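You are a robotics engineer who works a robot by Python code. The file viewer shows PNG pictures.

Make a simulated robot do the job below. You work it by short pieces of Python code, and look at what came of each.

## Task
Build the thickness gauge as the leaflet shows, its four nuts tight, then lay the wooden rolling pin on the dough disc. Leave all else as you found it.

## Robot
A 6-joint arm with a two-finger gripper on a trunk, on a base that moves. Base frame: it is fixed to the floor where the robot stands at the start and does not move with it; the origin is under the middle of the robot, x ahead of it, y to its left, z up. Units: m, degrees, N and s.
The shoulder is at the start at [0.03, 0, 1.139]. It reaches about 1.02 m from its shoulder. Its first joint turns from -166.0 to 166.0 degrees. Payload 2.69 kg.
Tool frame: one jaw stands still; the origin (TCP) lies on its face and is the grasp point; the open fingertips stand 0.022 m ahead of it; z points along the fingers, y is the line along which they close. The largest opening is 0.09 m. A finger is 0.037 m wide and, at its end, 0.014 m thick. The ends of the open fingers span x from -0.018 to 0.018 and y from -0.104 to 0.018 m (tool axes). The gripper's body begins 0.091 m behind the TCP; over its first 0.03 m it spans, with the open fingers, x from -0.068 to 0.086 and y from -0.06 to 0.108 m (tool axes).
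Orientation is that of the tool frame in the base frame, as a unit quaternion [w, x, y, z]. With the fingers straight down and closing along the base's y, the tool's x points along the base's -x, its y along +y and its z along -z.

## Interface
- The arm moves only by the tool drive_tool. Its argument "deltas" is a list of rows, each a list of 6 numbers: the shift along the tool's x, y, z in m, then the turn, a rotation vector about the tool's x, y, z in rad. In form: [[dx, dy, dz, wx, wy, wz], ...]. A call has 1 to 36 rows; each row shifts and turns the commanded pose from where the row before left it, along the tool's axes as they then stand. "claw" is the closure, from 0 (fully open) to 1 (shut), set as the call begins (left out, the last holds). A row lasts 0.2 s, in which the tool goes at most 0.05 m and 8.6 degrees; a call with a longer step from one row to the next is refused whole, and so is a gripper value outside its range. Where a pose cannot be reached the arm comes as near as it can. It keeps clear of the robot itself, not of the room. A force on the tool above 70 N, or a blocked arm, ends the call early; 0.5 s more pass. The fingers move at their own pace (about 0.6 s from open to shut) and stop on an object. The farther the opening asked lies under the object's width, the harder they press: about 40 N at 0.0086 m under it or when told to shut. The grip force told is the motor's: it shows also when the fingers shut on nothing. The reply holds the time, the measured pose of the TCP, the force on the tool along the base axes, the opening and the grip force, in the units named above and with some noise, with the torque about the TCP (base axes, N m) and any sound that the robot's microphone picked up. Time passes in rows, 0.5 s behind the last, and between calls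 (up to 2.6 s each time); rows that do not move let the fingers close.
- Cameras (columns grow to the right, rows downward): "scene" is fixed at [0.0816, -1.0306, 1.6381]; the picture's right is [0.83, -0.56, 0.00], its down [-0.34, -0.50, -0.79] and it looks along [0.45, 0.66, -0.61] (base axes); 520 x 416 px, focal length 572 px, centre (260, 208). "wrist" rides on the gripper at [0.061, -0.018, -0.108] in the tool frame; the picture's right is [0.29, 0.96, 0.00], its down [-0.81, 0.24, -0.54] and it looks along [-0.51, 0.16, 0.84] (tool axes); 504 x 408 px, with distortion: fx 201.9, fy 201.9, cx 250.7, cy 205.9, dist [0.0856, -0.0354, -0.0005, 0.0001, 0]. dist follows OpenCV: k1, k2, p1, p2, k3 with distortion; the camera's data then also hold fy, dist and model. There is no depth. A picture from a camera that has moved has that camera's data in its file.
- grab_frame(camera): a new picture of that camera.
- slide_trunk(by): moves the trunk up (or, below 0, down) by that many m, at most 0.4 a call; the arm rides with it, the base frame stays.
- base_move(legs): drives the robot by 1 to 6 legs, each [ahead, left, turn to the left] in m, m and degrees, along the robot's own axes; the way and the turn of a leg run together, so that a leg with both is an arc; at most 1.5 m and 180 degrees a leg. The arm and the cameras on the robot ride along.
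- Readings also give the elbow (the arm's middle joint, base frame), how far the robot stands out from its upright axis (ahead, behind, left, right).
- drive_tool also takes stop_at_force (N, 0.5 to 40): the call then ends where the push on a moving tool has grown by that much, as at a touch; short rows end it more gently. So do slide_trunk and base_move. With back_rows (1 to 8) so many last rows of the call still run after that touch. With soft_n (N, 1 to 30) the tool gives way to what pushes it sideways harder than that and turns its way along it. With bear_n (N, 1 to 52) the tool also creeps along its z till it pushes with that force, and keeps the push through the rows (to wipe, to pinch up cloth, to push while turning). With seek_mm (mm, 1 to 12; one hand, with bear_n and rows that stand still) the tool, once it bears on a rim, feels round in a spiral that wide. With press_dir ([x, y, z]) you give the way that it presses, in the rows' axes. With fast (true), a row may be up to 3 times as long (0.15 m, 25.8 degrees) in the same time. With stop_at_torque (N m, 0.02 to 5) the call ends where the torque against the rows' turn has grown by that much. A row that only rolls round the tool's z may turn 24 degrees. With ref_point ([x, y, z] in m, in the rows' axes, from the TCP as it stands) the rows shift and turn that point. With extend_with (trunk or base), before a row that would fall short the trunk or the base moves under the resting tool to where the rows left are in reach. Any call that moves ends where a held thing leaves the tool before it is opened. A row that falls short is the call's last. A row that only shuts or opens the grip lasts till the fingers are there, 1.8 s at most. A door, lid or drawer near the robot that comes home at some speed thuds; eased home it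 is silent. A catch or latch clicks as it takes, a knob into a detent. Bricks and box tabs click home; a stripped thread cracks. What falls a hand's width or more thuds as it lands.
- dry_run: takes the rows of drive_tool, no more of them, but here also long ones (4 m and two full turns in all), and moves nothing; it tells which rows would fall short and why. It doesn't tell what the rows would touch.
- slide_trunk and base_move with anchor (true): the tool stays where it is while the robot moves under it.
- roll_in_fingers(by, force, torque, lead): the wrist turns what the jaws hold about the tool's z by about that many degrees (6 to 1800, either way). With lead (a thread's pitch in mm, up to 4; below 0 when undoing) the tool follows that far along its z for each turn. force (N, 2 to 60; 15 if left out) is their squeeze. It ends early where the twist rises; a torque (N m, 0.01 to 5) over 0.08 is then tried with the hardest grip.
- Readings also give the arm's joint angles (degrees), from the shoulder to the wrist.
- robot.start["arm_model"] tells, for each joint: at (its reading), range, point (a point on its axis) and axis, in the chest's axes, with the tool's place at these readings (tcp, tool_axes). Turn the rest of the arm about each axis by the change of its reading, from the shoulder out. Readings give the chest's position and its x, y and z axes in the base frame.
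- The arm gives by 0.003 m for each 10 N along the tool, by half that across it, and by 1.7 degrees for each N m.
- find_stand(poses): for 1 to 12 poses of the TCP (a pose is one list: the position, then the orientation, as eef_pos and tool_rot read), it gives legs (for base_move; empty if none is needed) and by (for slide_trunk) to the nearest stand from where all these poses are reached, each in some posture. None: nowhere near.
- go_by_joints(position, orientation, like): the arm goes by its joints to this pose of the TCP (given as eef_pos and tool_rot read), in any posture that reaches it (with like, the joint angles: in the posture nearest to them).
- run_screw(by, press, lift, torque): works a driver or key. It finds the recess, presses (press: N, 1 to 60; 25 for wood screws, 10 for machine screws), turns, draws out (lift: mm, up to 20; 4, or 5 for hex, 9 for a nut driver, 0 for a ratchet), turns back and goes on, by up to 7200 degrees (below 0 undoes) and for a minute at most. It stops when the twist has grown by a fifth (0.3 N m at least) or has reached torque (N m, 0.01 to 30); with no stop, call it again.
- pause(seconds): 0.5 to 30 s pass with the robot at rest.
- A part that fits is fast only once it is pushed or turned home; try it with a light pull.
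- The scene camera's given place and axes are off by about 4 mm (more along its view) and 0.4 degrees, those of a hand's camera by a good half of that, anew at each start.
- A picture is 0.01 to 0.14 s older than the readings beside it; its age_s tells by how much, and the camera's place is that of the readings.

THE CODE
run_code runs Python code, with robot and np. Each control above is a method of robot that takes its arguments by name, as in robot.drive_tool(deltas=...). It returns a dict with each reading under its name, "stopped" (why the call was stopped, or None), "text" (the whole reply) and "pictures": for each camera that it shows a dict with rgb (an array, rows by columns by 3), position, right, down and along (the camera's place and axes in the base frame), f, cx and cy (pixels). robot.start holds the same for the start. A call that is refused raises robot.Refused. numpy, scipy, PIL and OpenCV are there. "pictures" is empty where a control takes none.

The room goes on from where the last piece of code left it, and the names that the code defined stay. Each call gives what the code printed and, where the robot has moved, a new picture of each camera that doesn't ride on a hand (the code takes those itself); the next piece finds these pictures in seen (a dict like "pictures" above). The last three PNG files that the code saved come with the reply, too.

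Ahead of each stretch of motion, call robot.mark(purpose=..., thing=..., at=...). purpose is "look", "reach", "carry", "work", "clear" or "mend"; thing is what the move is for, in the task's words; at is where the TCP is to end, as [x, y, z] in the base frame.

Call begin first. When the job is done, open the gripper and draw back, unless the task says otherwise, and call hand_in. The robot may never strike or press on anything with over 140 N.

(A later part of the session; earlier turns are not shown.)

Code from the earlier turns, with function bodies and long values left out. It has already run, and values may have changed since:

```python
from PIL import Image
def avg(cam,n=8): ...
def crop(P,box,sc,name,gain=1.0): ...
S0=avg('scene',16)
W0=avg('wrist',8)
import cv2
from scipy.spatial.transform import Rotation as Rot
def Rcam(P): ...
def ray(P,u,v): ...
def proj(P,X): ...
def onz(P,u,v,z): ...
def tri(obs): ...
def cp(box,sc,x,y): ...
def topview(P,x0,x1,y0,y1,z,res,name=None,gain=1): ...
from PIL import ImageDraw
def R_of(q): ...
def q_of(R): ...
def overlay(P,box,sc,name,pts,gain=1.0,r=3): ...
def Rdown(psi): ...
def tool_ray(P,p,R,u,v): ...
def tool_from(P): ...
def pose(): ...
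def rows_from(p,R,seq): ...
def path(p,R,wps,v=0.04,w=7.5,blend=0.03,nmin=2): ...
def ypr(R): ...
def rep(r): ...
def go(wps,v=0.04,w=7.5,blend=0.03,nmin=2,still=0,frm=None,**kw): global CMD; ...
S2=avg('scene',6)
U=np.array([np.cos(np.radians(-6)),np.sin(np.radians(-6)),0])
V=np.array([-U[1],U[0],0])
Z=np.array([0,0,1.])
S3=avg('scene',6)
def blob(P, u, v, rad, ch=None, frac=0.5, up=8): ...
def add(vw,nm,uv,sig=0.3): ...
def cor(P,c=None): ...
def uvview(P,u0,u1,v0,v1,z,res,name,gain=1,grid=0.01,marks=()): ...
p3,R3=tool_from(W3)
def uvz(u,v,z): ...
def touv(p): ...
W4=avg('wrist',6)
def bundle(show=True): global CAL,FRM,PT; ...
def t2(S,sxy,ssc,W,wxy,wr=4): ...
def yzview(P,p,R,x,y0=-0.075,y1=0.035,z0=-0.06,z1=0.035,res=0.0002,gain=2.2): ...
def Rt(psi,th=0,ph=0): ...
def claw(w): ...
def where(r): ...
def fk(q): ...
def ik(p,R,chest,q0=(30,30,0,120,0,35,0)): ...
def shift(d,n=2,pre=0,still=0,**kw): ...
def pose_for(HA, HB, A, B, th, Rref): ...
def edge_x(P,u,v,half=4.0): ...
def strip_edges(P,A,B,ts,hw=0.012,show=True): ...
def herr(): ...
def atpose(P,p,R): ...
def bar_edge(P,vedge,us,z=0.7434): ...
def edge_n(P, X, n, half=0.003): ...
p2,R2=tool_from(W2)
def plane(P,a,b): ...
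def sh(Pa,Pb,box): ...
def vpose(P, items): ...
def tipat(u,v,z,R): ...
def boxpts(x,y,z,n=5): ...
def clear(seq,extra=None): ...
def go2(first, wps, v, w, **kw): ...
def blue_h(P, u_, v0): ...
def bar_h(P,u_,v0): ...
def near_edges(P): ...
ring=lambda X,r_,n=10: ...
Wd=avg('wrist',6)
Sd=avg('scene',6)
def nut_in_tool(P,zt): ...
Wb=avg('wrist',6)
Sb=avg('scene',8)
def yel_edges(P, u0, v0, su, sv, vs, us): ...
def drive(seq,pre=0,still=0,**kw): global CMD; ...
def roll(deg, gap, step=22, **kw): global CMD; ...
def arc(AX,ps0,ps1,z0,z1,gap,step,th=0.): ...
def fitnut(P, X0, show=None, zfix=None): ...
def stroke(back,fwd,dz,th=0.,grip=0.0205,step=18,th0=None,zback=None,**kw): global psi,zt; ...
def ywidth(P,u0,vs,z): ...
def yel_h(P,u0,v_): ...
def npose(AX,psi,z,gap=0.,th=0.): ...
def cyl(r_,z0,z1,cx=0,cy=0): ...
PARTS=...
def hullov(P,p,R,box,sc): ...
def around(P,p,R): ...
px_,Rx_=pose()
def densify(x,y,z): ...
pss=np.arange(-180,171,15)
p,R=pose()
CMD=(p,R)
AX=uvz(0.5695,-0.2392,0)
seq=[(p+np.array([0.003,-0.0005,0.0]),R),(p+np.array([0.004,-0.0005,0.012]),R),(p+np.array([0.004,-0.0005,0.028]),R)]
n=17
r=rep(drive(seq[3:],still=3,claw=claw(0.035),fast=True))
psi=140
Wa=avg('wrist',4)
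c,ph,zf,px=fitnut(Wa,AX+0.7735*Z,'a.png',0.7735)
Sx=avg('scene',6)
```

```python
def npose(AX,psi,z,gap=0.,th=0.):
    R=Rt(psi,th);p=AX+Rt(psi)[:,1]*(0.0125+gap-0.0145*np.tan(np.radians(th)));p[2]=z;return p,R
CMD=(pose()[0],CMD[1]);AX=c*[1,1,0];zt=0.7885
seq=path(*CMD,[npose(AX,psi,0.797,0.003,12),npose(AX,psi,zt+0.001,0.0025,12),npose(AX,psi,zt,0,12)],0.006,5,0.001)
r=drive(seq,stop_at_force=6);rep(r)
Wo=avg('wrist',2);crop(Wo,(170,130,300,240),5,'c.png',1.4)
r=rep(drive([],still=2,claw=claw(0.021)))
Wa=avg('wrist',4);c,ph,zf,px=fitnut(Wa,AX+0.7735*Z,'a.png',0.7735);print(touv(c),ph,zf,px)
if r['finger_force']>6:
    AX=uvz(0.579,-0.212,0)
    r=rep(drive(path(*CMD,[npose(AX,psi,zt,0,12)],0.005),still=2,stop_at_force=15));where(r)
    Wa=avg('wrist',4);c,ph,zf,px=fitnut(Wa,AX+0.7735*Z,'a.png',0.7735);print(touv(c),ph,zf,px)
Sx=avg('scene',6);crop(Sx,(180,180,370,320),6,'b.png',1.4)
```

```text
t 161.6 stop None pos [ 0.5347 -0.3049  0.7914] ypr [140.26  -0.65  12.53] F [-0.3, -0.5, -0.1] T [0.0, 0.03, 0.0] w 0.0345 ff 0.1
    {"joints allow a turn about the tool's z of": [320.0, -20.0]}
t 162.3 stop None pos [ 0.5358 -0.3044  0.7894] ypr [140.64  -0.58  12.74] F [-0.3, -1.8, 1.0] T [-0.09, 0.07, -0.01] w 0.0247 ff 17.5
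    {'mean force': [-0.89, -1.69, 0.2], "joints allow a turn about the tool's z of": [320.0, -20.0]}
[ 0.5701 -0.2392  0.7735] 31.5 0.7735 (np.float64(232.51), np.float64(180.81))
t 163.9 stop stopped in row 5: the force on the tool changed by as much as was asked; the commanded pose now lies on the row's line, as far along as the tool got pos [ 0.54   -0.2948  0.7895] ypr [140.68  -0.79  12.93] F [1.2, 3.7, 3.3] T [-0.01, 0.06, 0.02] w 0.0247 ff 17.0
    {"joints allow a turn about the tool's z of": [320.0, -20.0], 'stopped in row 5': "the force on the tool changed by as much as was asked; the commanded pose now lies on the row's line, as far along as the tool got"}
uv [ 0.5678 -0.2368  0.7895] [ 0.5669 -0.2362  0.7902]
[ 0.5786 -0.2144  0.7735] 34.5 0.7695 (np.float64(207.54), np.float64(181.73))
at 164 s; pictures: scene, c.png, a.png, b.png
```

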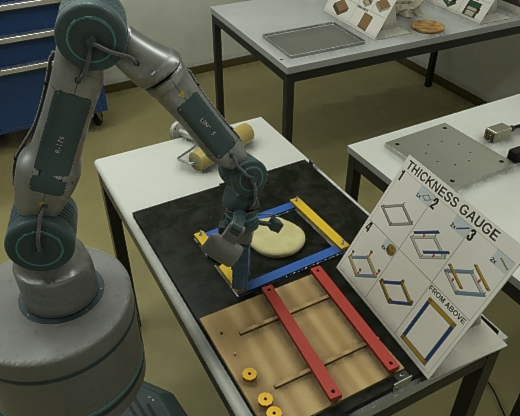

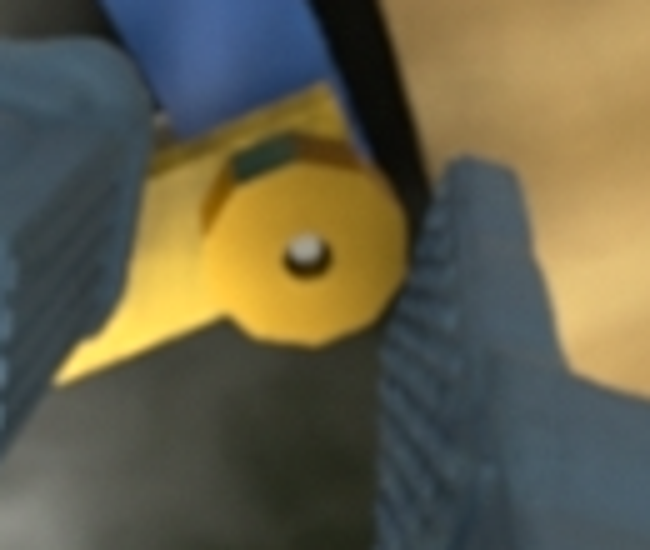

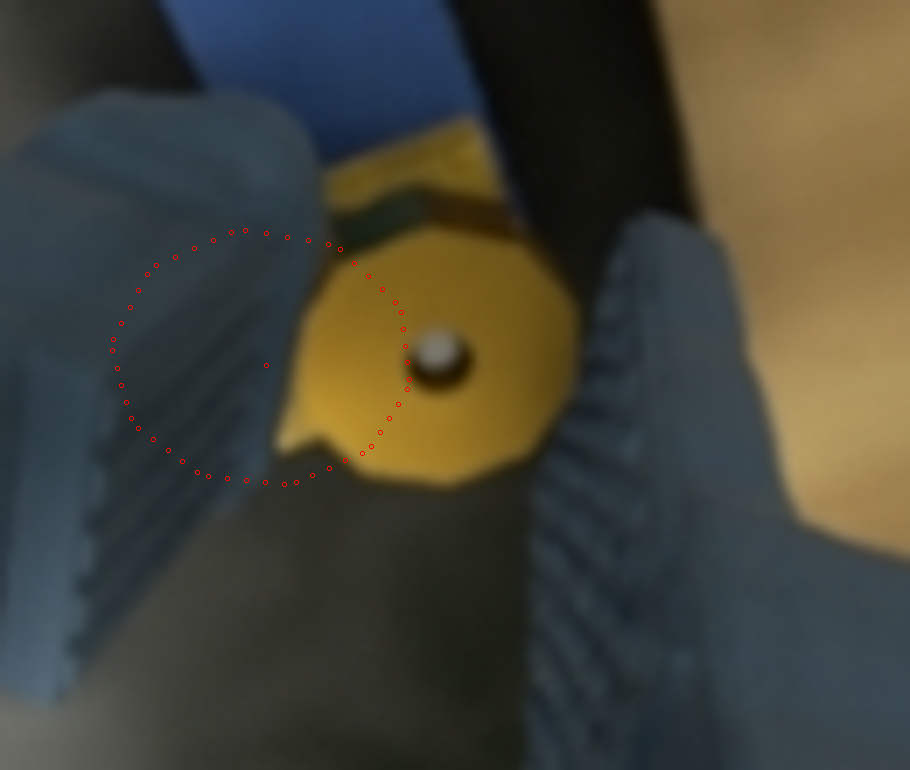

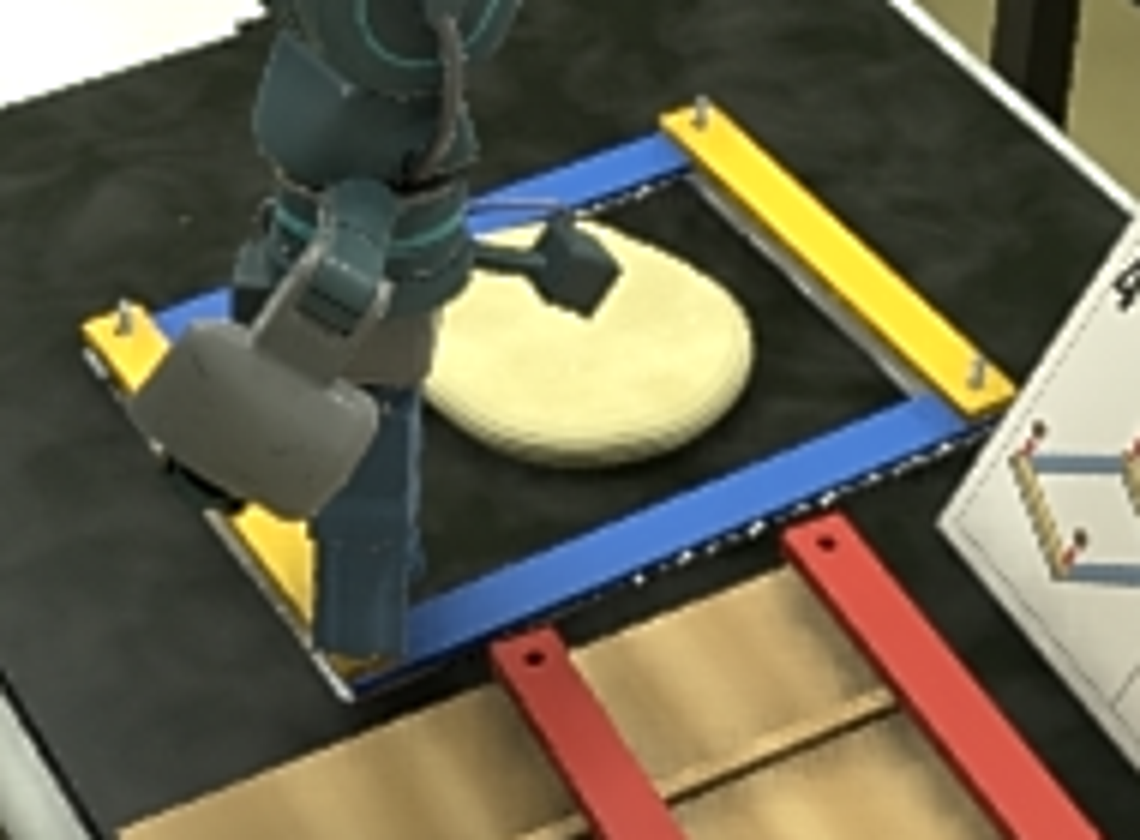

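```python
def seenut(P=None,z=None,show=None):
    P=avg('wrist',3) if P is None else P
    p,R=tool_from(P);z=p[2]-0.0155 if z is None else z
    return fitnut(P,onz(cor(P),231,181,z),show,z)
zt=0.7895
r=rep(drive(path(*CMD,[npose(AX,psi,zt,0,12)],0.004),still=2,stop_at_force=30));where(r);print(touv(CMD[0]))
c,ph,zf,px=seenut(z=0.7735,show='a.png');print(touv(c),ph,zf,px)
Sx=avg('scene',6);crop(Sx,(180,180,370,320),6,'b.png',1.4)
```

```text
t 165.2 stop stopped in row 4: the held thing left the tool; the commanded pose is now the measured one pos [ 0.5404 -0.2938  0.794 ] ypr [140.45  -0.18  12.33] F [-4.5, -6.1, 4.0] T [-0.11, 0.12, -0.01] w 0.0206 ff 0.0
    {"joints allow a turn about the tool's z of": [320.0, -20.0], 'stopped in row 4': 'the held thing left the tool; the commanded pose is now the measured one'}
uv [ 0.5682 -0.2357  0.794 ] [ 0.5685 -0.2368  0.7942]
[ 0.5682 -0.2357  0.794 ]
[ 0.5728 -0.2283  0.7735] 28.5 0.7755 (np.float64(232.33), np.float64(178.59))
at 165 s; pictures: scene, a.png, b.png
```

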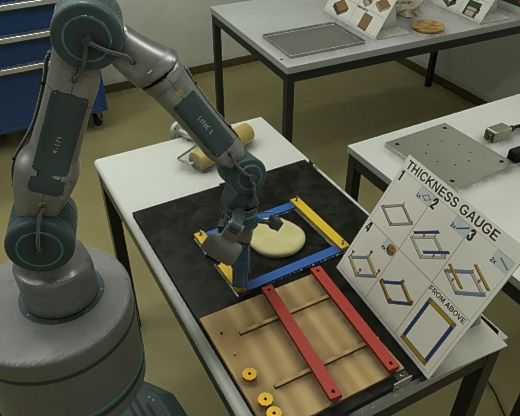

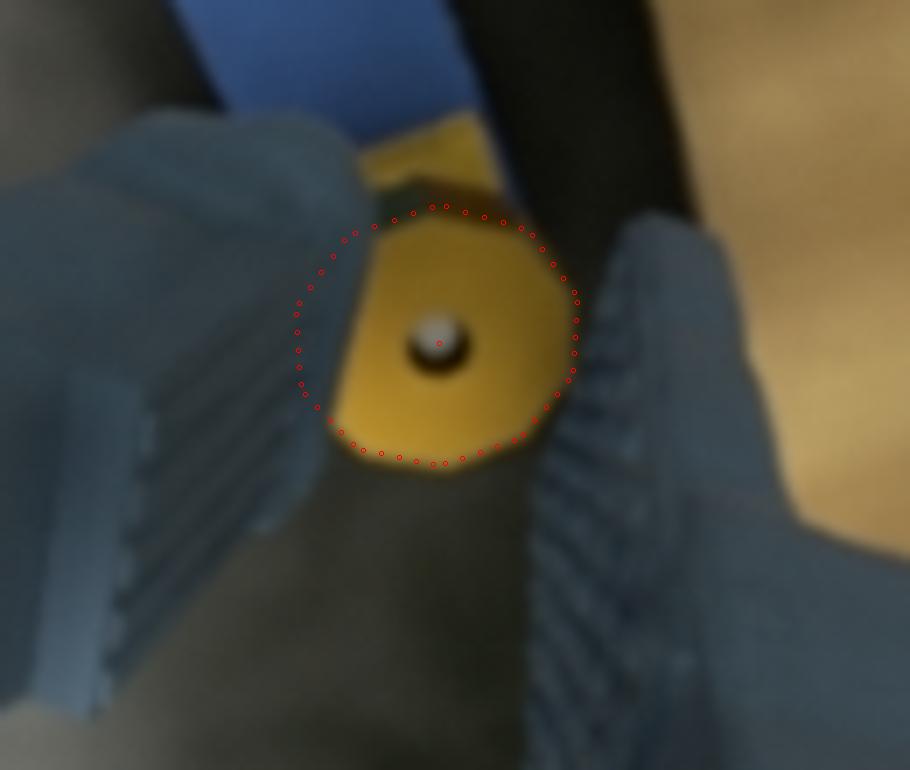

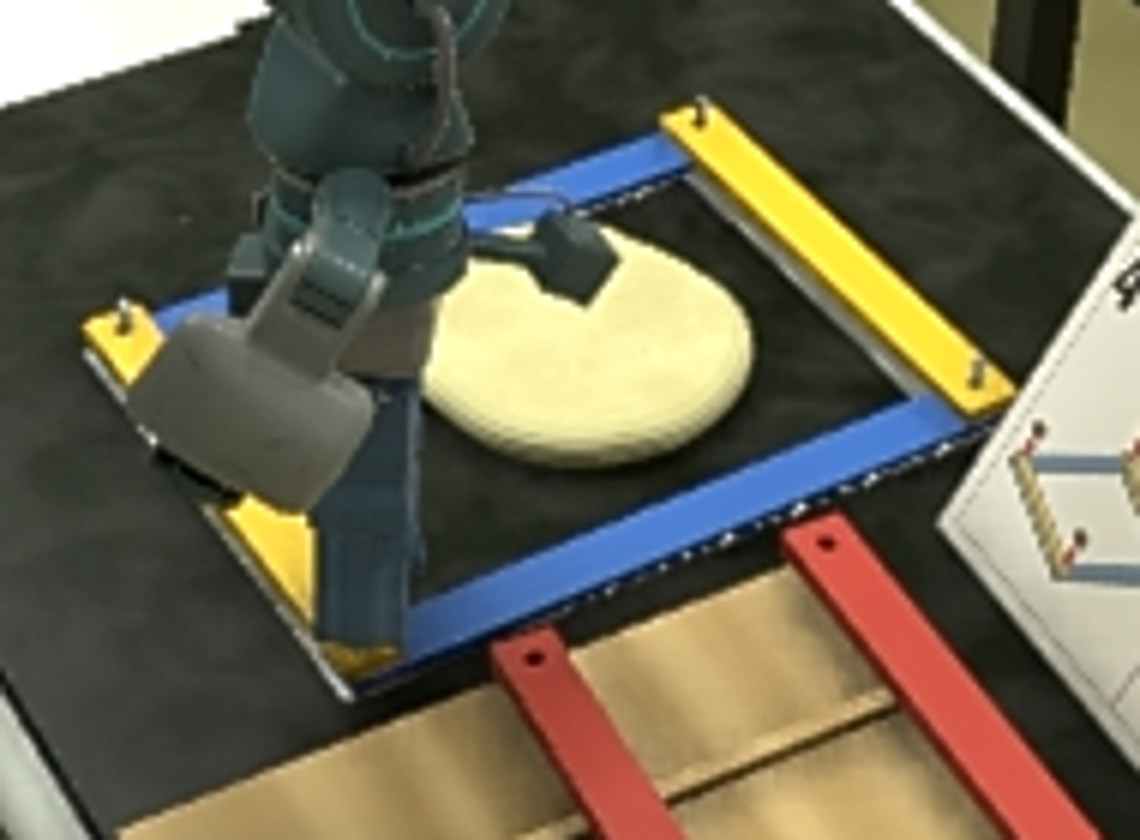

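```python
CMD=pose();AX=uvz(0.5737,-0.2285,0)
seq=[npose(AX,psi,0.7955,0.003,12)]
r=drive(seq,claw=claw(0.035),still=1)
seq=path(*CMD,[npose(AX,psi,0.784,0.003,3),npose(AX,psi,0.7815,0.0005,3)],0.004,3,0.001)
r=rep(drive(seq,stop_at_force=6,still=1));where(r)
P=avg('wrist',3);c,ph,zf,px=fitnut(P,AX+0.7735*Z,'a.png',0.7735);print(touv(c),ph,zf,px);p,R=pose();print(R.T@(c-p))
```

```text
t 168.0 stop None pos [ 0.5378 -0.2994  0.7812] ypr [140.03  -0.05   2.87] F [-1.3, -2.6, 1.7] T [-0.04, 0.02, 0.05] w 0.0344 ff 0.0
    {"joints allow a turn about the tool's z of": [330.0, 0.0]}
uv [ 0.5661 -0.2415  0.7812] [ 0.5667 -0.2406  0.7803]
[ 0.5715 -0.2297  0.7735] 33.0 0.7745 (np.float64(229.79), np.float64(188.81))
[-0.0022 -0.0132  0.007 ]
at 168 s; pictures: scene, a.png
```

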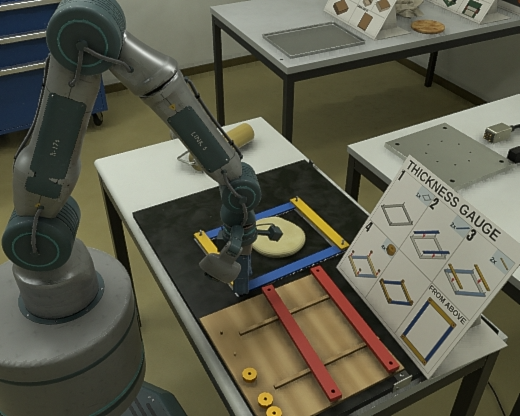

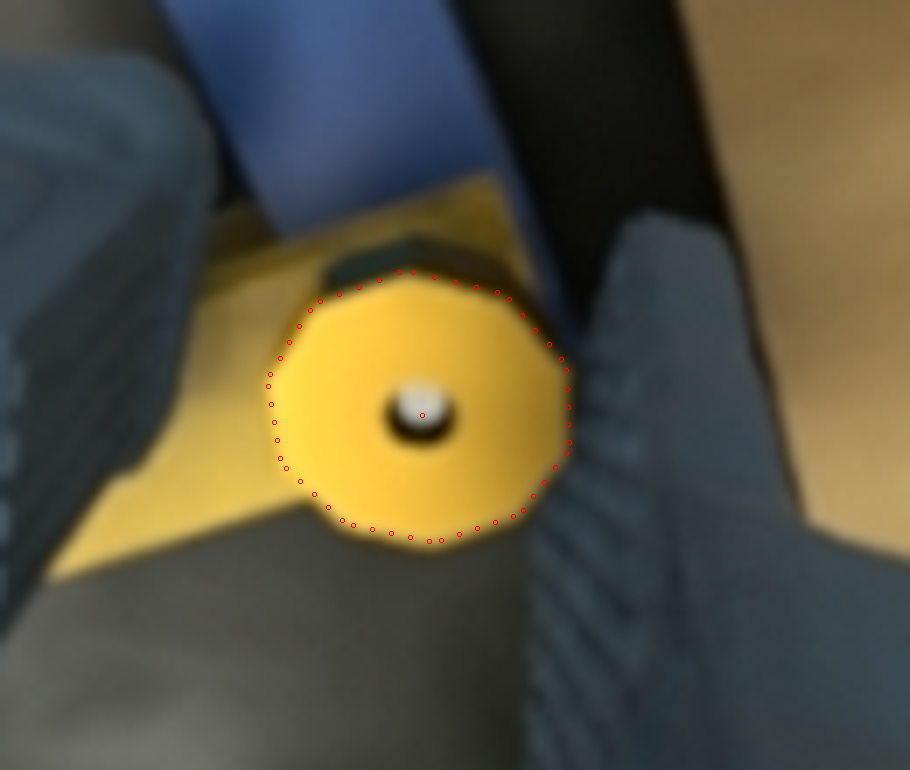

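```python
r=rep(drive([],still=2,claw=claw(0.018)))
p,R=CMD;d=0.007*U+0.022*V
r=rep(drive(path(p,R,[(p+0.003*Z,R),(p+0.003*Z+d,R)],0.003,5,0.001),still=2,stop_at_force=25));where(r)
Sx=avg('scene',6);crop(Sx,(180,180,370,320),6,'b.png',1.4)
P=avg('wrist',3);crop(P,(170,130,300,240),5,'a.png',1.3)
```

```text
t 169.0 stop None pos [ 0.5394 -0.2985  0.7805] ypr [140.09  -0.12   2.94] F [-0.9, -0.1, 0.5] T [0.0, 0.07, 0.03] w 0.0256 ff 32.1
    {'mean force': [-1.23, -1.56, 0.65], "joints allow a turn about the tool's z of": [330.0, 0.0]}
t 171.8 stop None pos [ 0.5477 -0.2757  0.7811] ypr [140.06  -0.13   2.79] F [-3.2, -2.0, -4.6] T [0.05, -0.05, 0.01] w 0.0256 ff 32.5
    {'mean force': [-3.41, -2.49, -4.89], "joints allow a turn about the tool's z of": [330.0, -10.0]}
uv [ 0.5735 -0.217   0.7811] [ 0.5734 -0.2181  0.781 ]
at 172 s; pictures: scene, b.png, a.png
```

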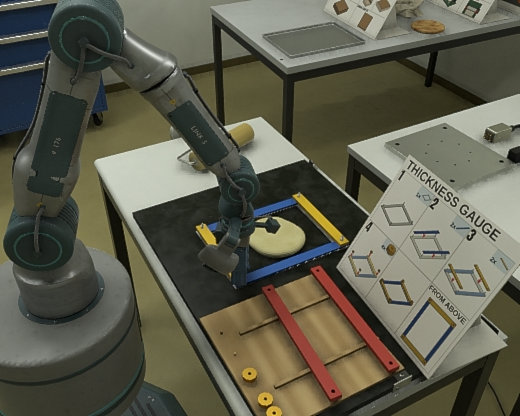

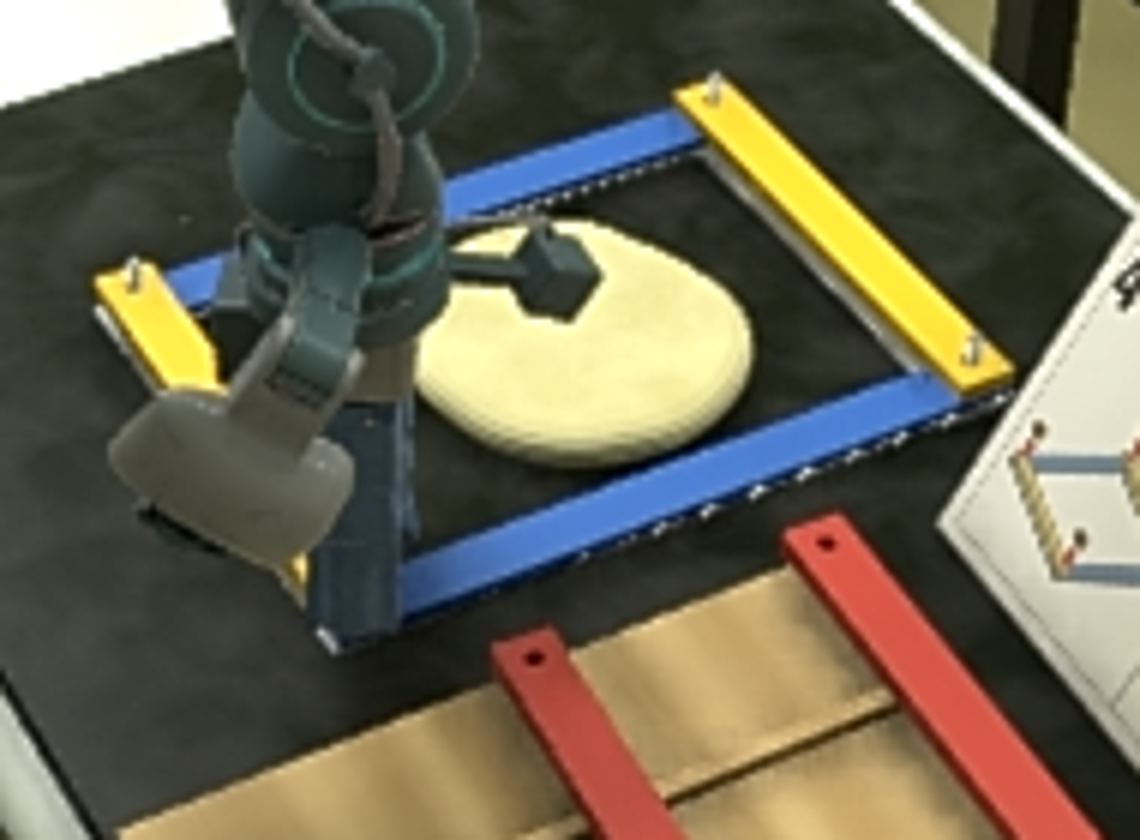

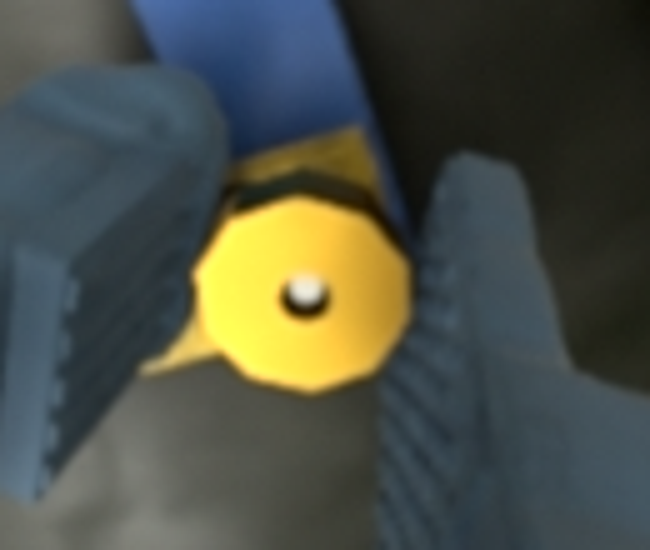

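```python
p,R=CMD
r=rep(drive([(p-0.0018*Z-0.0005*U-0.0004*V,R)]))
c,ph,zf,px=seenut(z=0.7735);print(touv(c),zf)
CMD=(pose()[0],CMD[1]);AX=c*[1,1,0];TH=10;zn=0.7735;zt=0.786
robot.mark(purpose='work',thing='first nut',at=[float(x) for x in npose(AX,psi,0.782,0,TH)[0]])
seq=[npose(AX,psi,CMD[0][2]+0.002,0.003,4),npose(AX,psi+6,zt+0.001,0.003,8),npose(AX,psi+12,zt,0.002,TH),npose(AX,psi+12,zt,0.0003,TH)];psi+=12
r=rep(drive(seq,pre=1,claw=claw(0.034)))
def centre(gain=0.6):
    # look at the nut between the open jaws; trim the axis
    global AX
    P=avg('wrist',2);p,R=tool_from(P)
    c,ph,zf,px=seenut(P,z=p[2]-(CMD[0][2]-zn))
    e=(c-p+CMD[0]-AX)*[1,1,0]
    print('   centre err',(touv(e)*1e3).round(1)[:2],'px',px,'size z',round(zf,4),'read z',round(p[2],4),'cmd z',round(CMD[0][2],4))
    if np.linalg.norm(e)>0.004:return None
    AX=AX+gain*e;return P
def forward(fwd,pitch,step=15,grip=0.0215,tq=0.25,fast=True):
    global psi,zt,zn,CMD
    dz=pitch*fwd/360;z1=max(zt-dz,ZMIN);ps0=psi
    kw=dict(fast=True) if fast else {}
    r=rep(drive([npose(AX,psi,zt,0,TH)]+arc(AX,psi,psi-fwd,zt,z1,0,step,TH),pre=1,still=2,claw=claw(grip),stop_at_torque=tq,**kw))
    if r['stopped']:
        y=ypr(CMD[1])[0];psi=y+360*np.round((ps0-fwd/2-y)/360);zt=CMD[0][2]
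    else: psi-=fwd;zt=z1
    zn-=pitch*(ps0-psi)/360
    return r
def backward(to):
    global psi,zt
    z1=max(zn+0.0125,ZMIN)
    seq=[npose(AX,psi,zt+0.003,0.004,TH)]*2+arc(AX,psi,to,zt+0.003,z1+0.003,0.004,22,TH)+[npose(AX,to,z1+0.001,0.002,TH),npose(AX,to,z1,0.0003,TH)]
    r=drive(seq,pre=1,claw=claw(0.0345),fast=True);psi=to;zt=z1
    if r['stopped'] or np.abs(r['wrist_force']).max()>5:rep(r)
    return r
ZMIN=0.7828
P=centre(1.0)
if P is not None:
    r=forward(310,0.001);print(r['joint angles'])
    P2=avg('wrist',3);print(seenut(P2,zn)[1:])
    Image.fromarray(np.hstack([np.array(crop(Q,(190,145,270,220),7,'c.png',1.4)) for Q in(P,P2)])).save('c.png')
```

```text
t 172.4 stop None pos [ 0.5477 -0.2757  0.7809] ypr [140.08  -0.12   2.77] F [-2.0, 0.2, 0.0] T [0.08, -0.05, 0.02] w 0.0256 ff 31.9
    {"joints allow a turn about the tool's z of": [330.0, -10.0]}
[ 0.5787 -0.2057  0.7735] 0.7745
t 173.9 stop None pos [ 0.5485 -0.2749  0.7863] ypr [151.99   0.26   9.88] F [-0.6, -1.2, 0.3] T [-0.02, 0.01, 0.0] w 0.0337 ff 0.1
    {"joints allow a turn about the tool's z of": [330.0, -10.0]}
   centre err [0.8 0.5] px (np.float64(231.51), np.float64(182.82)) size z 0.7738 read z 0.7863 cmd z 0.786
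t 179.4 stop None pos [ 0.5563 -0.2747  0.7847] ypr [-157.96    0.27    9.63] F [-4.3, 1.4, 0.6] T [-0.02, 0.03, 0.06] w 0.024 ff 11.4
    {'mean force': [-4.17, 1.36, 0.36], "joints allow a turn about the tool's z of": [20.0, -320.0]}
[23.1, 13.4, 0.0, 137.6, -17.2, 22.9, 150.6]
(np.float64(34.5), np.float64(0.7706388888888889), (np.float64(233.66), np.float64(181.29)))
at 179 s; pictures: scene, c.png
```

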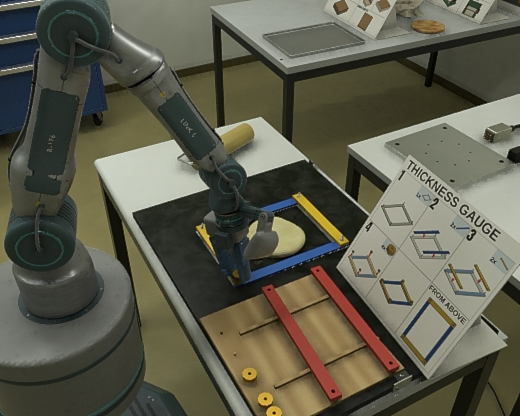

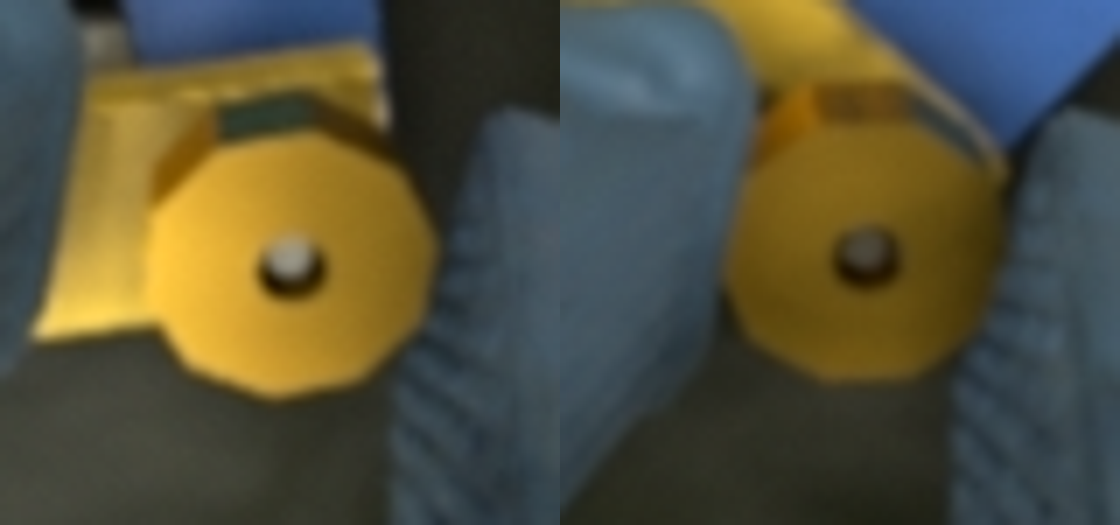

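```python
def strokes(n,hi,lo,pitch=0.001,step=15):
    ims=[]
    for i in range(n):
        r=backward(hi)
        if r['stopped']:break
        P=centre()
        if P is None:print('nut off centre');break
        ims.append(np.array(crop(P,(195,150,265,215),5,'c.png',1.4)))
        r=forward(hi-lo,pitch,step)
        if r['stopped'] or r['finger_force']<4:break
    ims.append(np.array(crop(avg('wrist',3),(195,150,265,215),5,'c.png',1.4)))
    while len(ims)%4:ims.append(ims[-1]*0)
    Image.fromarray(np.vstack([np.hstack(ims[i:i+4]) for i in range(0,len(ims),4)])).save('c.png');print('psi',psi,'zn',zn,'zt',zt)
    return r
r=strokes(3,155,-162)
```

```text
centre err [ 0.7 -0.1] px (np.float64(232.51), np.float64(182.78)) size z 0.7732 read z 0.7867 cmd z 0.7851
t 192.3 stop None pos [ 0.5584 -0.2738  0.7866] ypr [-162.45    0.4     9.84] F [-1.9, 3.5, 3.6] T [0.02, 0.01, 0.02] w 0.0257 ff 16.9
    {'mean force': [-1.59, 2.44, 2.07], "joints allow a turn about the tool's z of": [10.0, -330.0]}
   centre err [-0.8  1.1] px (np.float64(230.82), np.float64(184.99)) size z 0.7724 read z 0.7849 cmd z 0.7843
t 199.4 stop stopped in row 6: the torque grew by the amount asked; the commanded pose is now the measured one pos [ 0.5468 -0.2704  0.7859] ypr [127.19   0.06  10.02] F [-1.2, 0.4, 1.8] T [-0.05, 0.09, 0.05] w 0.0248 ff 13.6
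    {"joints allow a turn about the tool's z of": [310.0, -30.0], 'stopped in row 6': 'the torque grew by the amount asked; the commanded pose is now the measured one'}
psi 127.18567223474616 zn 0.7716810713117632 zt 0.785906472962855
at 199 s; pictures: scene, c.png
```

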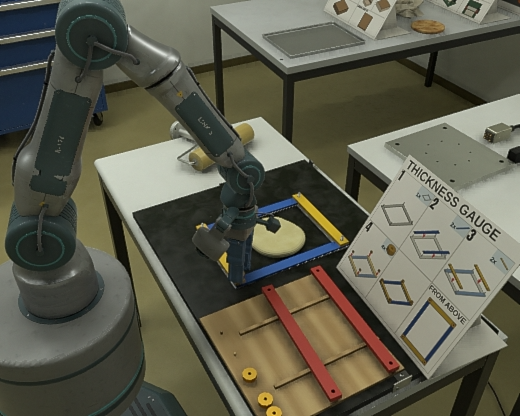

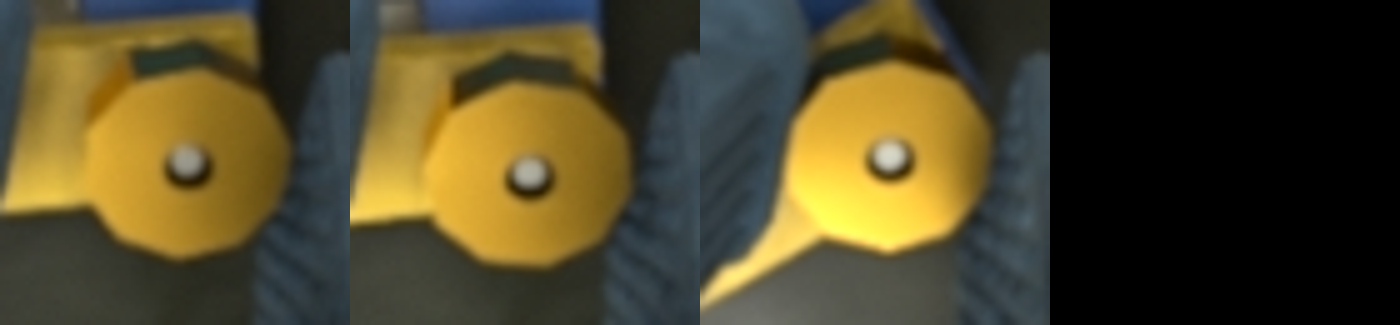

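```python
def arc(AX,ps0,ps1,z0,z1,gap,step,th=0.):
    n=2
    while True:
        wt=np.array([min(1,(i+1)/3.5,(n-i)/2.5) for i in range(n)])
        if wt.sum()*step>=abs(ps1-ps0):break
        n+=1
    f=np.cumsum(wt)/wt.sum()
    return [npose(AX,ps0+(ps1-ps0)*t,z0+(z1-z0)*t,gap,th) for t in f]
def resync():
    global CMD,AX,zt
    CMD=pose();zt=CMD[0][2];AX=(CMD[0]-npose(np.zeros(3),psi,zt,0,TH)[0])*[1,1,0]
resync();centre(1.0)
r=forward(psi+162,0.001,step=11,tq=0.3)
if not r['stopped']: r=strokes(2,155,-162,step=11)
```

```text
centre err [ 0.7 -0.5] px (np.float64(232.73), np.float64(181.29)) size z 0.7717 read z 0.7859 cmd z 0.7859
t 206.1 stop None pos [ 0.5576 -0.2752  0.7845] ypr [-161.97    0.15    9.81] F [-1.8, 3.1, 2.9] T [0.06, 0.02, 0.05] w 0.0257 ff 17.8
    {'mean force': [-1.71, 3.34, 2.5], "joints allow a turn about the tool's z of": [10.0, -330.0]}
   centre err [-1.2  1.2] px (np.float64(230.75), np.float64(185.68)) size z 0.7722 read z 0.7837 cmd z 0.7834
t 213.8 stop stopped in row 8: the torque grew by the amount asked; the commanded pose is now the measured one pos [ 0.5468 -0.2694  0.7854] ypr [127.61   0.05   9.85] F [0.9, 0.5, 0.8] T [0.01, 0.01, 0.03] w 0.0249 ff 14.5
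    {"joints allow a turn about the tool's z of": [310.0, -30.0], 'stopped in row 8': 'the torque grew by the amount asked; the commanded pose is now the measured one'}
psi 127.60756449900016 zn 0.7708016876791639 zt 0.7854111426679474
at 214 s; pictures: scene, c.png
```

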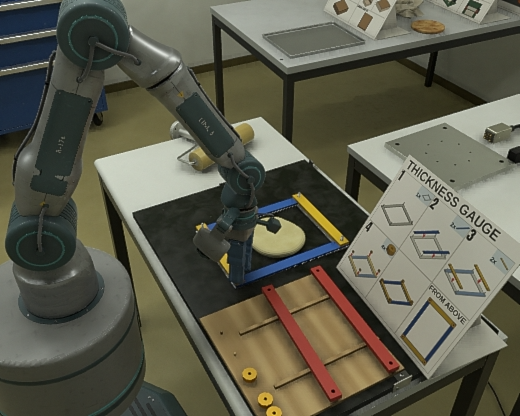

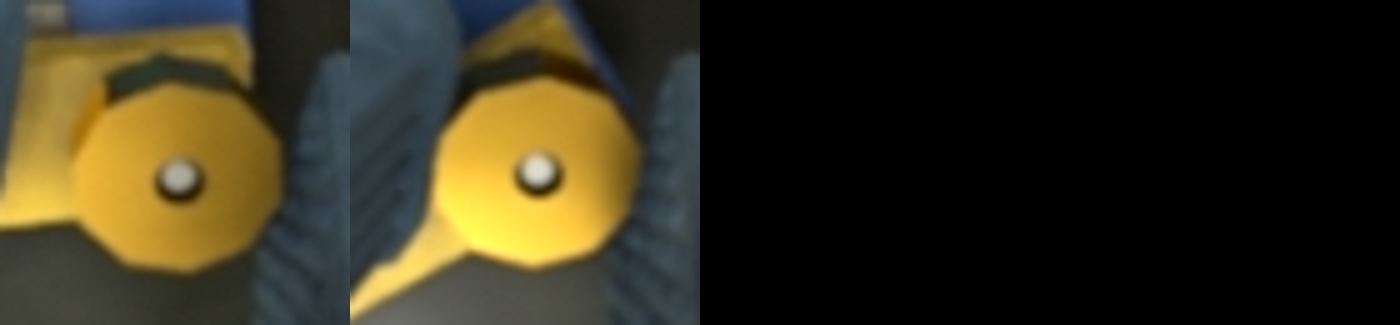

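```python
Sy=avg('scene',4);print('gauge shift px',sh(Sx,Sy,(284,182,316,214)),sh(Sx,Sy,(318,222,350,254)))
resync();centre(1.0)
r=forward(psi+162,0.001,step=11,tq=0.3)
if not r['stopped']:
    r=backward(155);P=centre()
    if P is not None:
        r=forward(250,0.001,step=8.5,tq=0.3,fast=False)
        Image.fromarray(np.hstack([np.array(crop(Q,(190,145,270,220),7,'c.png',1.4)) for Q in(P,avg('wrist',3))])).save('c.png')
Sy=avg('scene',4);print('gauge shift px',sh(Sx,Sy,(284,182,316,214)),sh(Sx,Sy,(318,222,350,254)),psi,zn,zt)
```

```text
gauge shift px [-0.16  0.13] [-0.35 -0.16]
   centre err [-1.2  1. ] px (np.float64(232.39), np.float64(184.33)) size z 0.7728 read z 0.7854 cmd z 0.7854
t 220.4 stop None pos [ 0.5574 -0.2746  0.7852] ypr [-161.7     0.49   10.05] F [1.9, -0.3, 2.6] T [0.05, -0.01, 0.07] w 0.0258 ff 18.0
    {'mean force': [1.29, -0.54, 2.97], "joints allow a turn about the tool's z of": [10.0, -330.0]}
   centre err [-0.5  0.7] px (np.float64(231.34), np.float64(184.28)) size z 0.7726 read z 0.7814 cmd z 0.7828
t 235.9 stop None pos [ 0.5639 -0.2649  0.7813] ypr [-94.55   0.29  10.05] F [2.1, 1.2, 2.2] T [-0.02, -0.03, 0.13] w 0.0244 ff 12.4
    {'mean force': [3.12, 2.32, 2.33], "joints allow a turn about the tool's z of": [110.0, -230.0]}
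gauge shift px [ 0.32 -0.05] [-0.08  0.17] -95 0.7693027777777778 0.7828
at 236 s; pictures: scene, c.png
```

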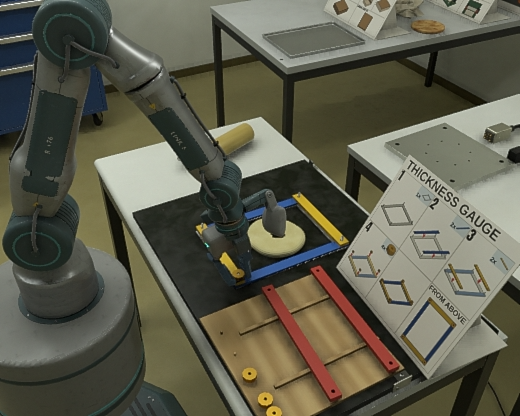

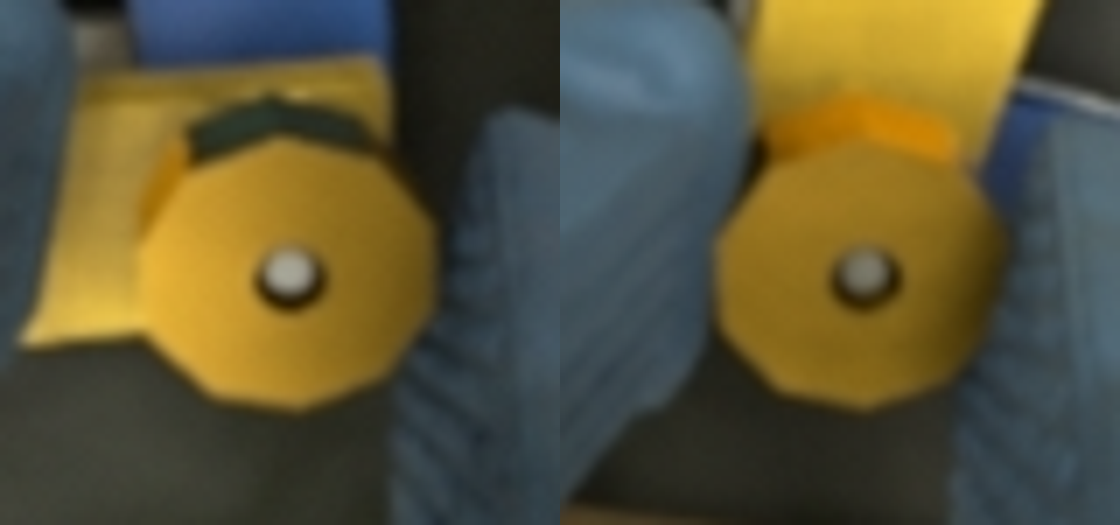

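```python
Wz=avg('wrist',10);crop(Wz,(0,0,504,408),2,'a.png',1.3)
print(seenut(P,0.772)[1:],seenut(Wz,0.772)[1:])
crop(W4,(95,255,150,345),12,'b.png',1.5)
Sz=avg('scene',10);crop(Sz,(215,250,275,305),18,'c.png',1.7)
```

```text
(np.float64(10.5), np.float64(0.772), (np.float64(231.34), np.float64(184.28))) (np.float64(10.5), np.float64(0.772), (np.float64(233.21), np.float64(184.21)))
at 236 s; pictures: a.png, b.png, c.png
```

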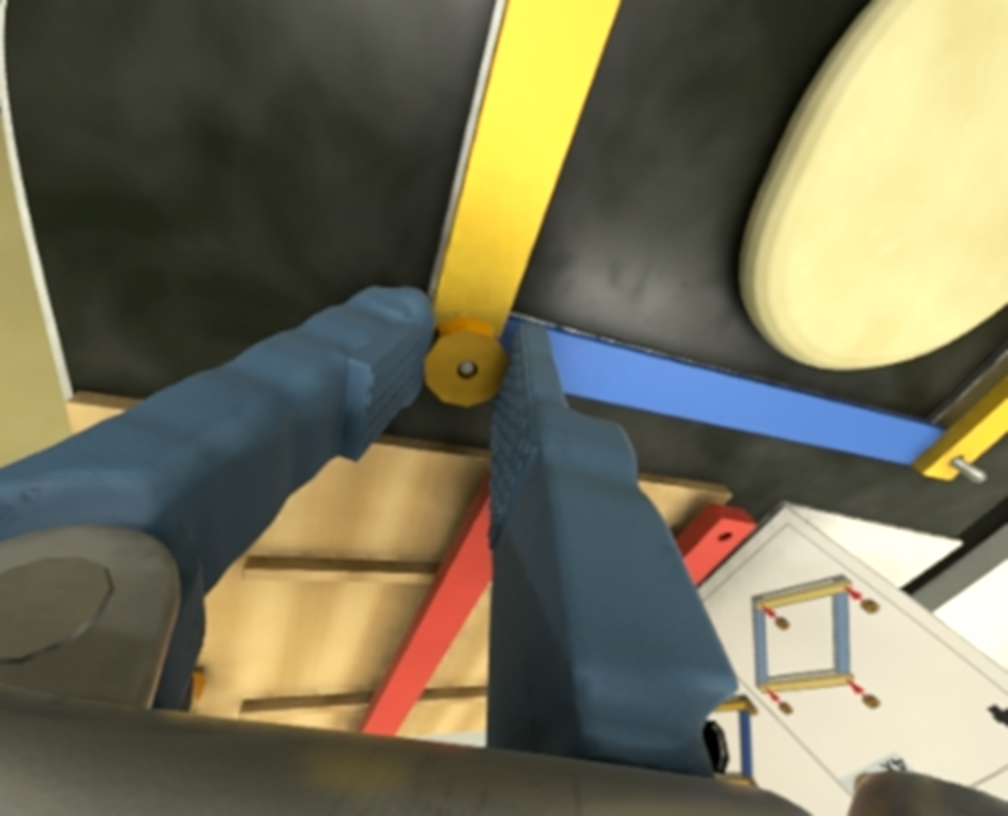

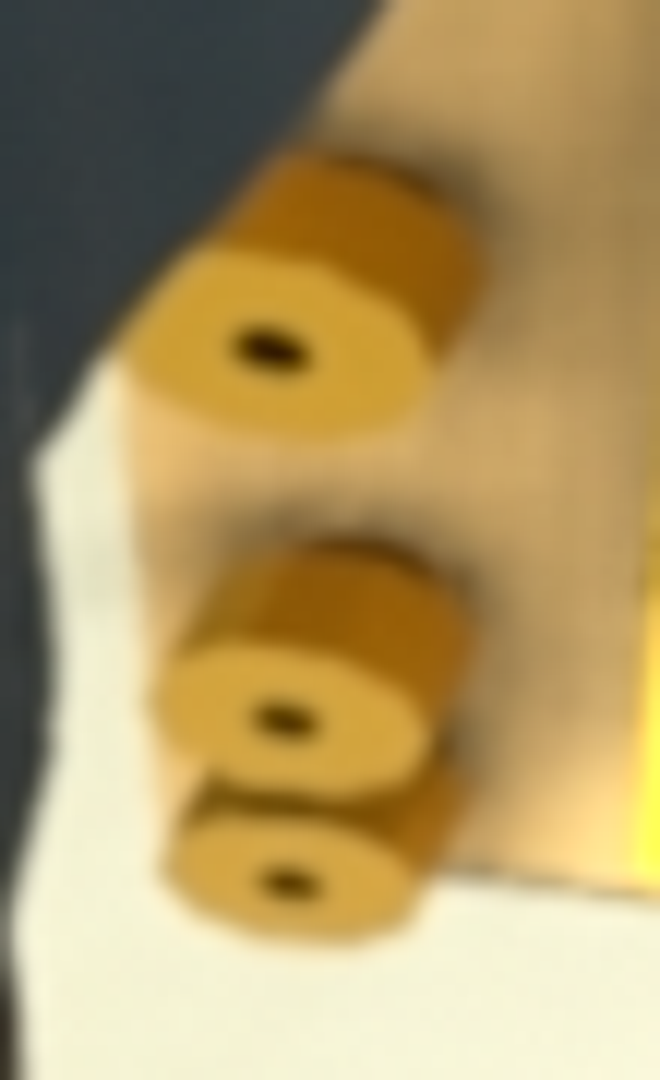

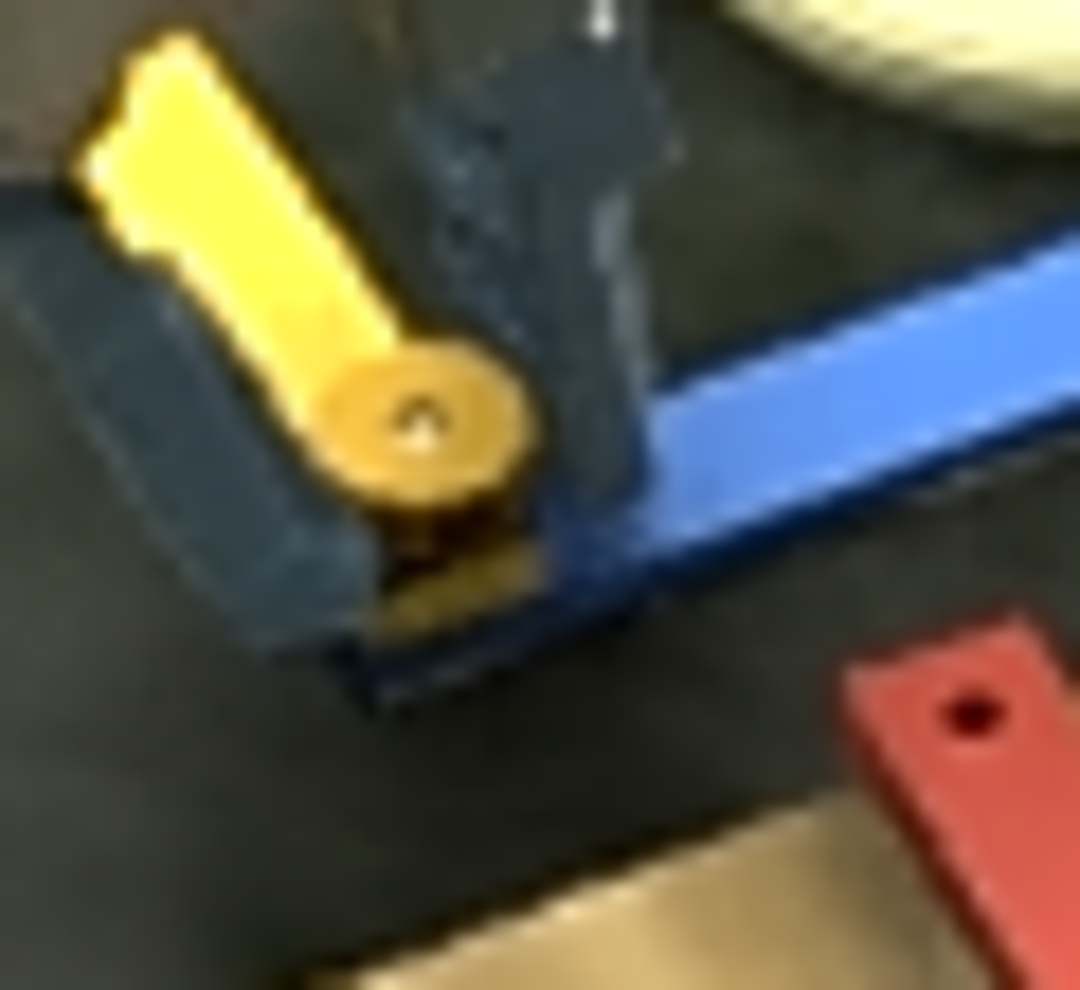

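```python
def tz(n=1):
    return robot.pause(seconds=0.5)['torque'][2]
r=rep(drive([],still=2,claw=1.0))
ps0=psi
r=rep(drive([npose(AX,psi-2*(i+1),zt,0,TH) for i in range(20)],stop_at_torque=0.35,still=1))
y=ypr(pose()[1])[0];print('turned',ps0-y);psi=y
Wz=avg('wrist',5);print(seenut(Wz,0.772,'a.png')[1:]);print(r['text'])
Sy=avg('scene',4);print('gauge shift px',sh(Sx,Sy,(284,182,316,214)),sh(Sx,Sy,(318,222,350,254)))
```

```text
t 236.7 stop None pos [ 0.5646 -0.268   0.7822] ypr [-94.76   0.11  10.22] F [1.6, -2.5, 2.8] T [0.01, -0.09, -0.02] w 0.0242 ff 38.1
    {'mean force': [1.7, -0.69, 2.73], "joints allow a turn about the tool's z of": [110.0, -230.0]}
t 237.6 stop stopped in row 3: the torque grew by the amount asked; the commanded pose is now the measured one pos [ 0.5632 -0.2664  0.7814] ypr [-96.31   0.18   9.87] F [0.6, -0.3, 0.7] T [0.05, 0.1, -0.14] w 0.0242 ff 38.5
    {"joints allow a turn about the tool's z of": [110.0, -230.0], 'stopped in row 3': 'the torque grew by the amount asked; the commanded pose is now the measured one'}
turned 1.3051185408245232
(np.float64(7.5), np.float64(0.772), (np.float64(233.52), np.float64(184.27)))
clock: 237.6
eef_pos: [0.5652, -0.2655, 0.7819]
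tool_rot: [0.063, 0.742, 0.665, 0.058]
wrist_force: [0.6, -0.3, 0.7]
torque: [0.05, 0.1, -0.14]
gripper_width: 0.0242
finger_force: 38.5
joint angles: [27.9, 13.3, 0.0, 138.8, 11.4, 19.1, 58.0]
elbow: [0.3341, -0.1606, 1.33]
joints allow a turn about the tool's z of: [110.0, -230.0]
trunk travel left (down, up): [-0.013, 0.527]
robot x, y, heading: [0.1878, -0.1047, 0.1]
stands out: [0.469, 0.27, 0.27, 0.27]
chest position: [0.1912, -0.102, 0.9439]
chest axes: [[1.0, 0.0019, -0.0019], [-0.0019, 1.0, 0.0008], [0.0019, -0.0008, 1.0]]
stopped in row 3: the torque grew by the amount asked; the commanded pose is now the measured one
gauge shift px [ 0.32 -0.11] [-0.09  0.19]
at 238 s; pictures: scene, a.png
```

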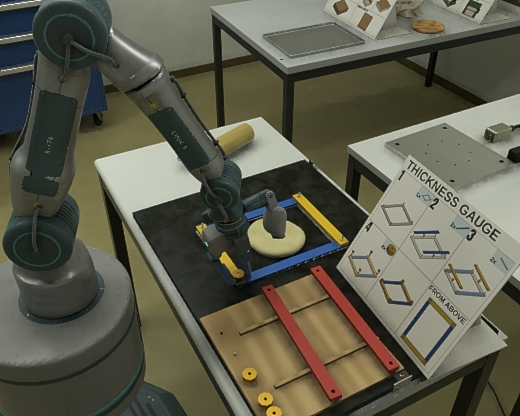

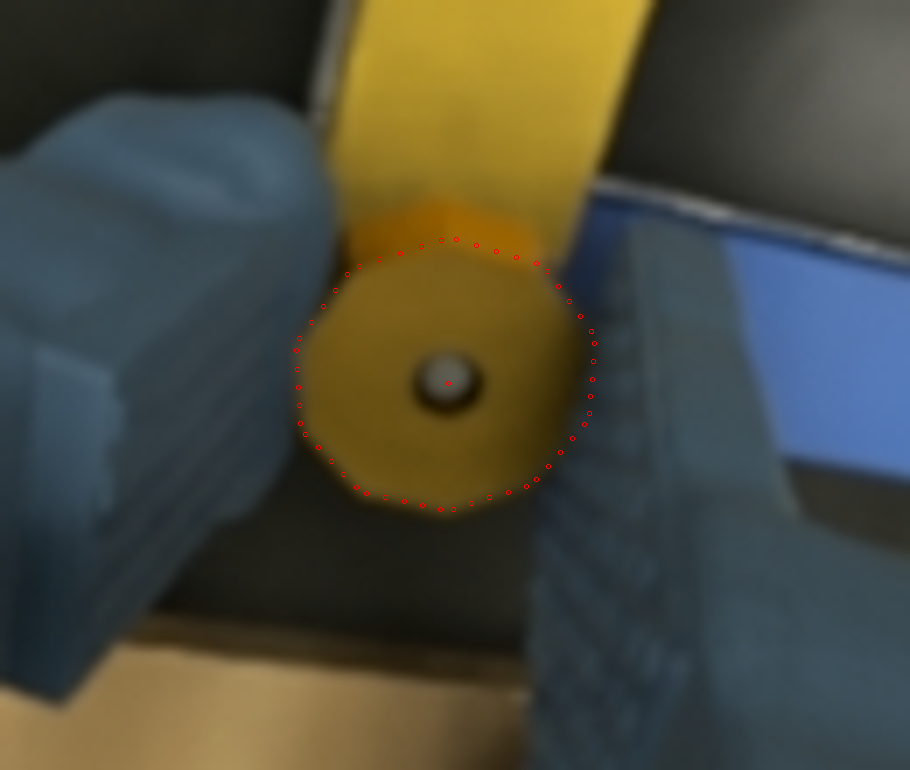

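```python
def nudge(deg):
    global psi,CMD
    p,R=CMD;Q=Rot.from_euler('z',-deg,degrees=True).as_matrix();ax=p-npose(np.zeros(3),psi,0,0,TH)[0]
    r=drive([(ax+Q@(p-ax),Q@R)],still=2);psi-=deg
    F=np.array(r.get('mean force',r['wrist_force']));T=r['torque'][2]+np.cross(CMD[0]-ax,F)[2]
    print('yaw',ypr(pose()[1])[0].round(2),'Tz',r['torque'][2],'about nut',round(T,2),'F',F,'w',r['gripper_width'],r['stopped'],[l for l in r['text'].split('\n') if 'sound' in l or 'heard' in l]);return T
T=nudge(1.2)
```

```text
yaw -96.4 Tz 0.16 about nut 0.16 F [ 0.99 -0.22  1.3 ] w 0.0242 None []
at 238 s; pictures: scene
```

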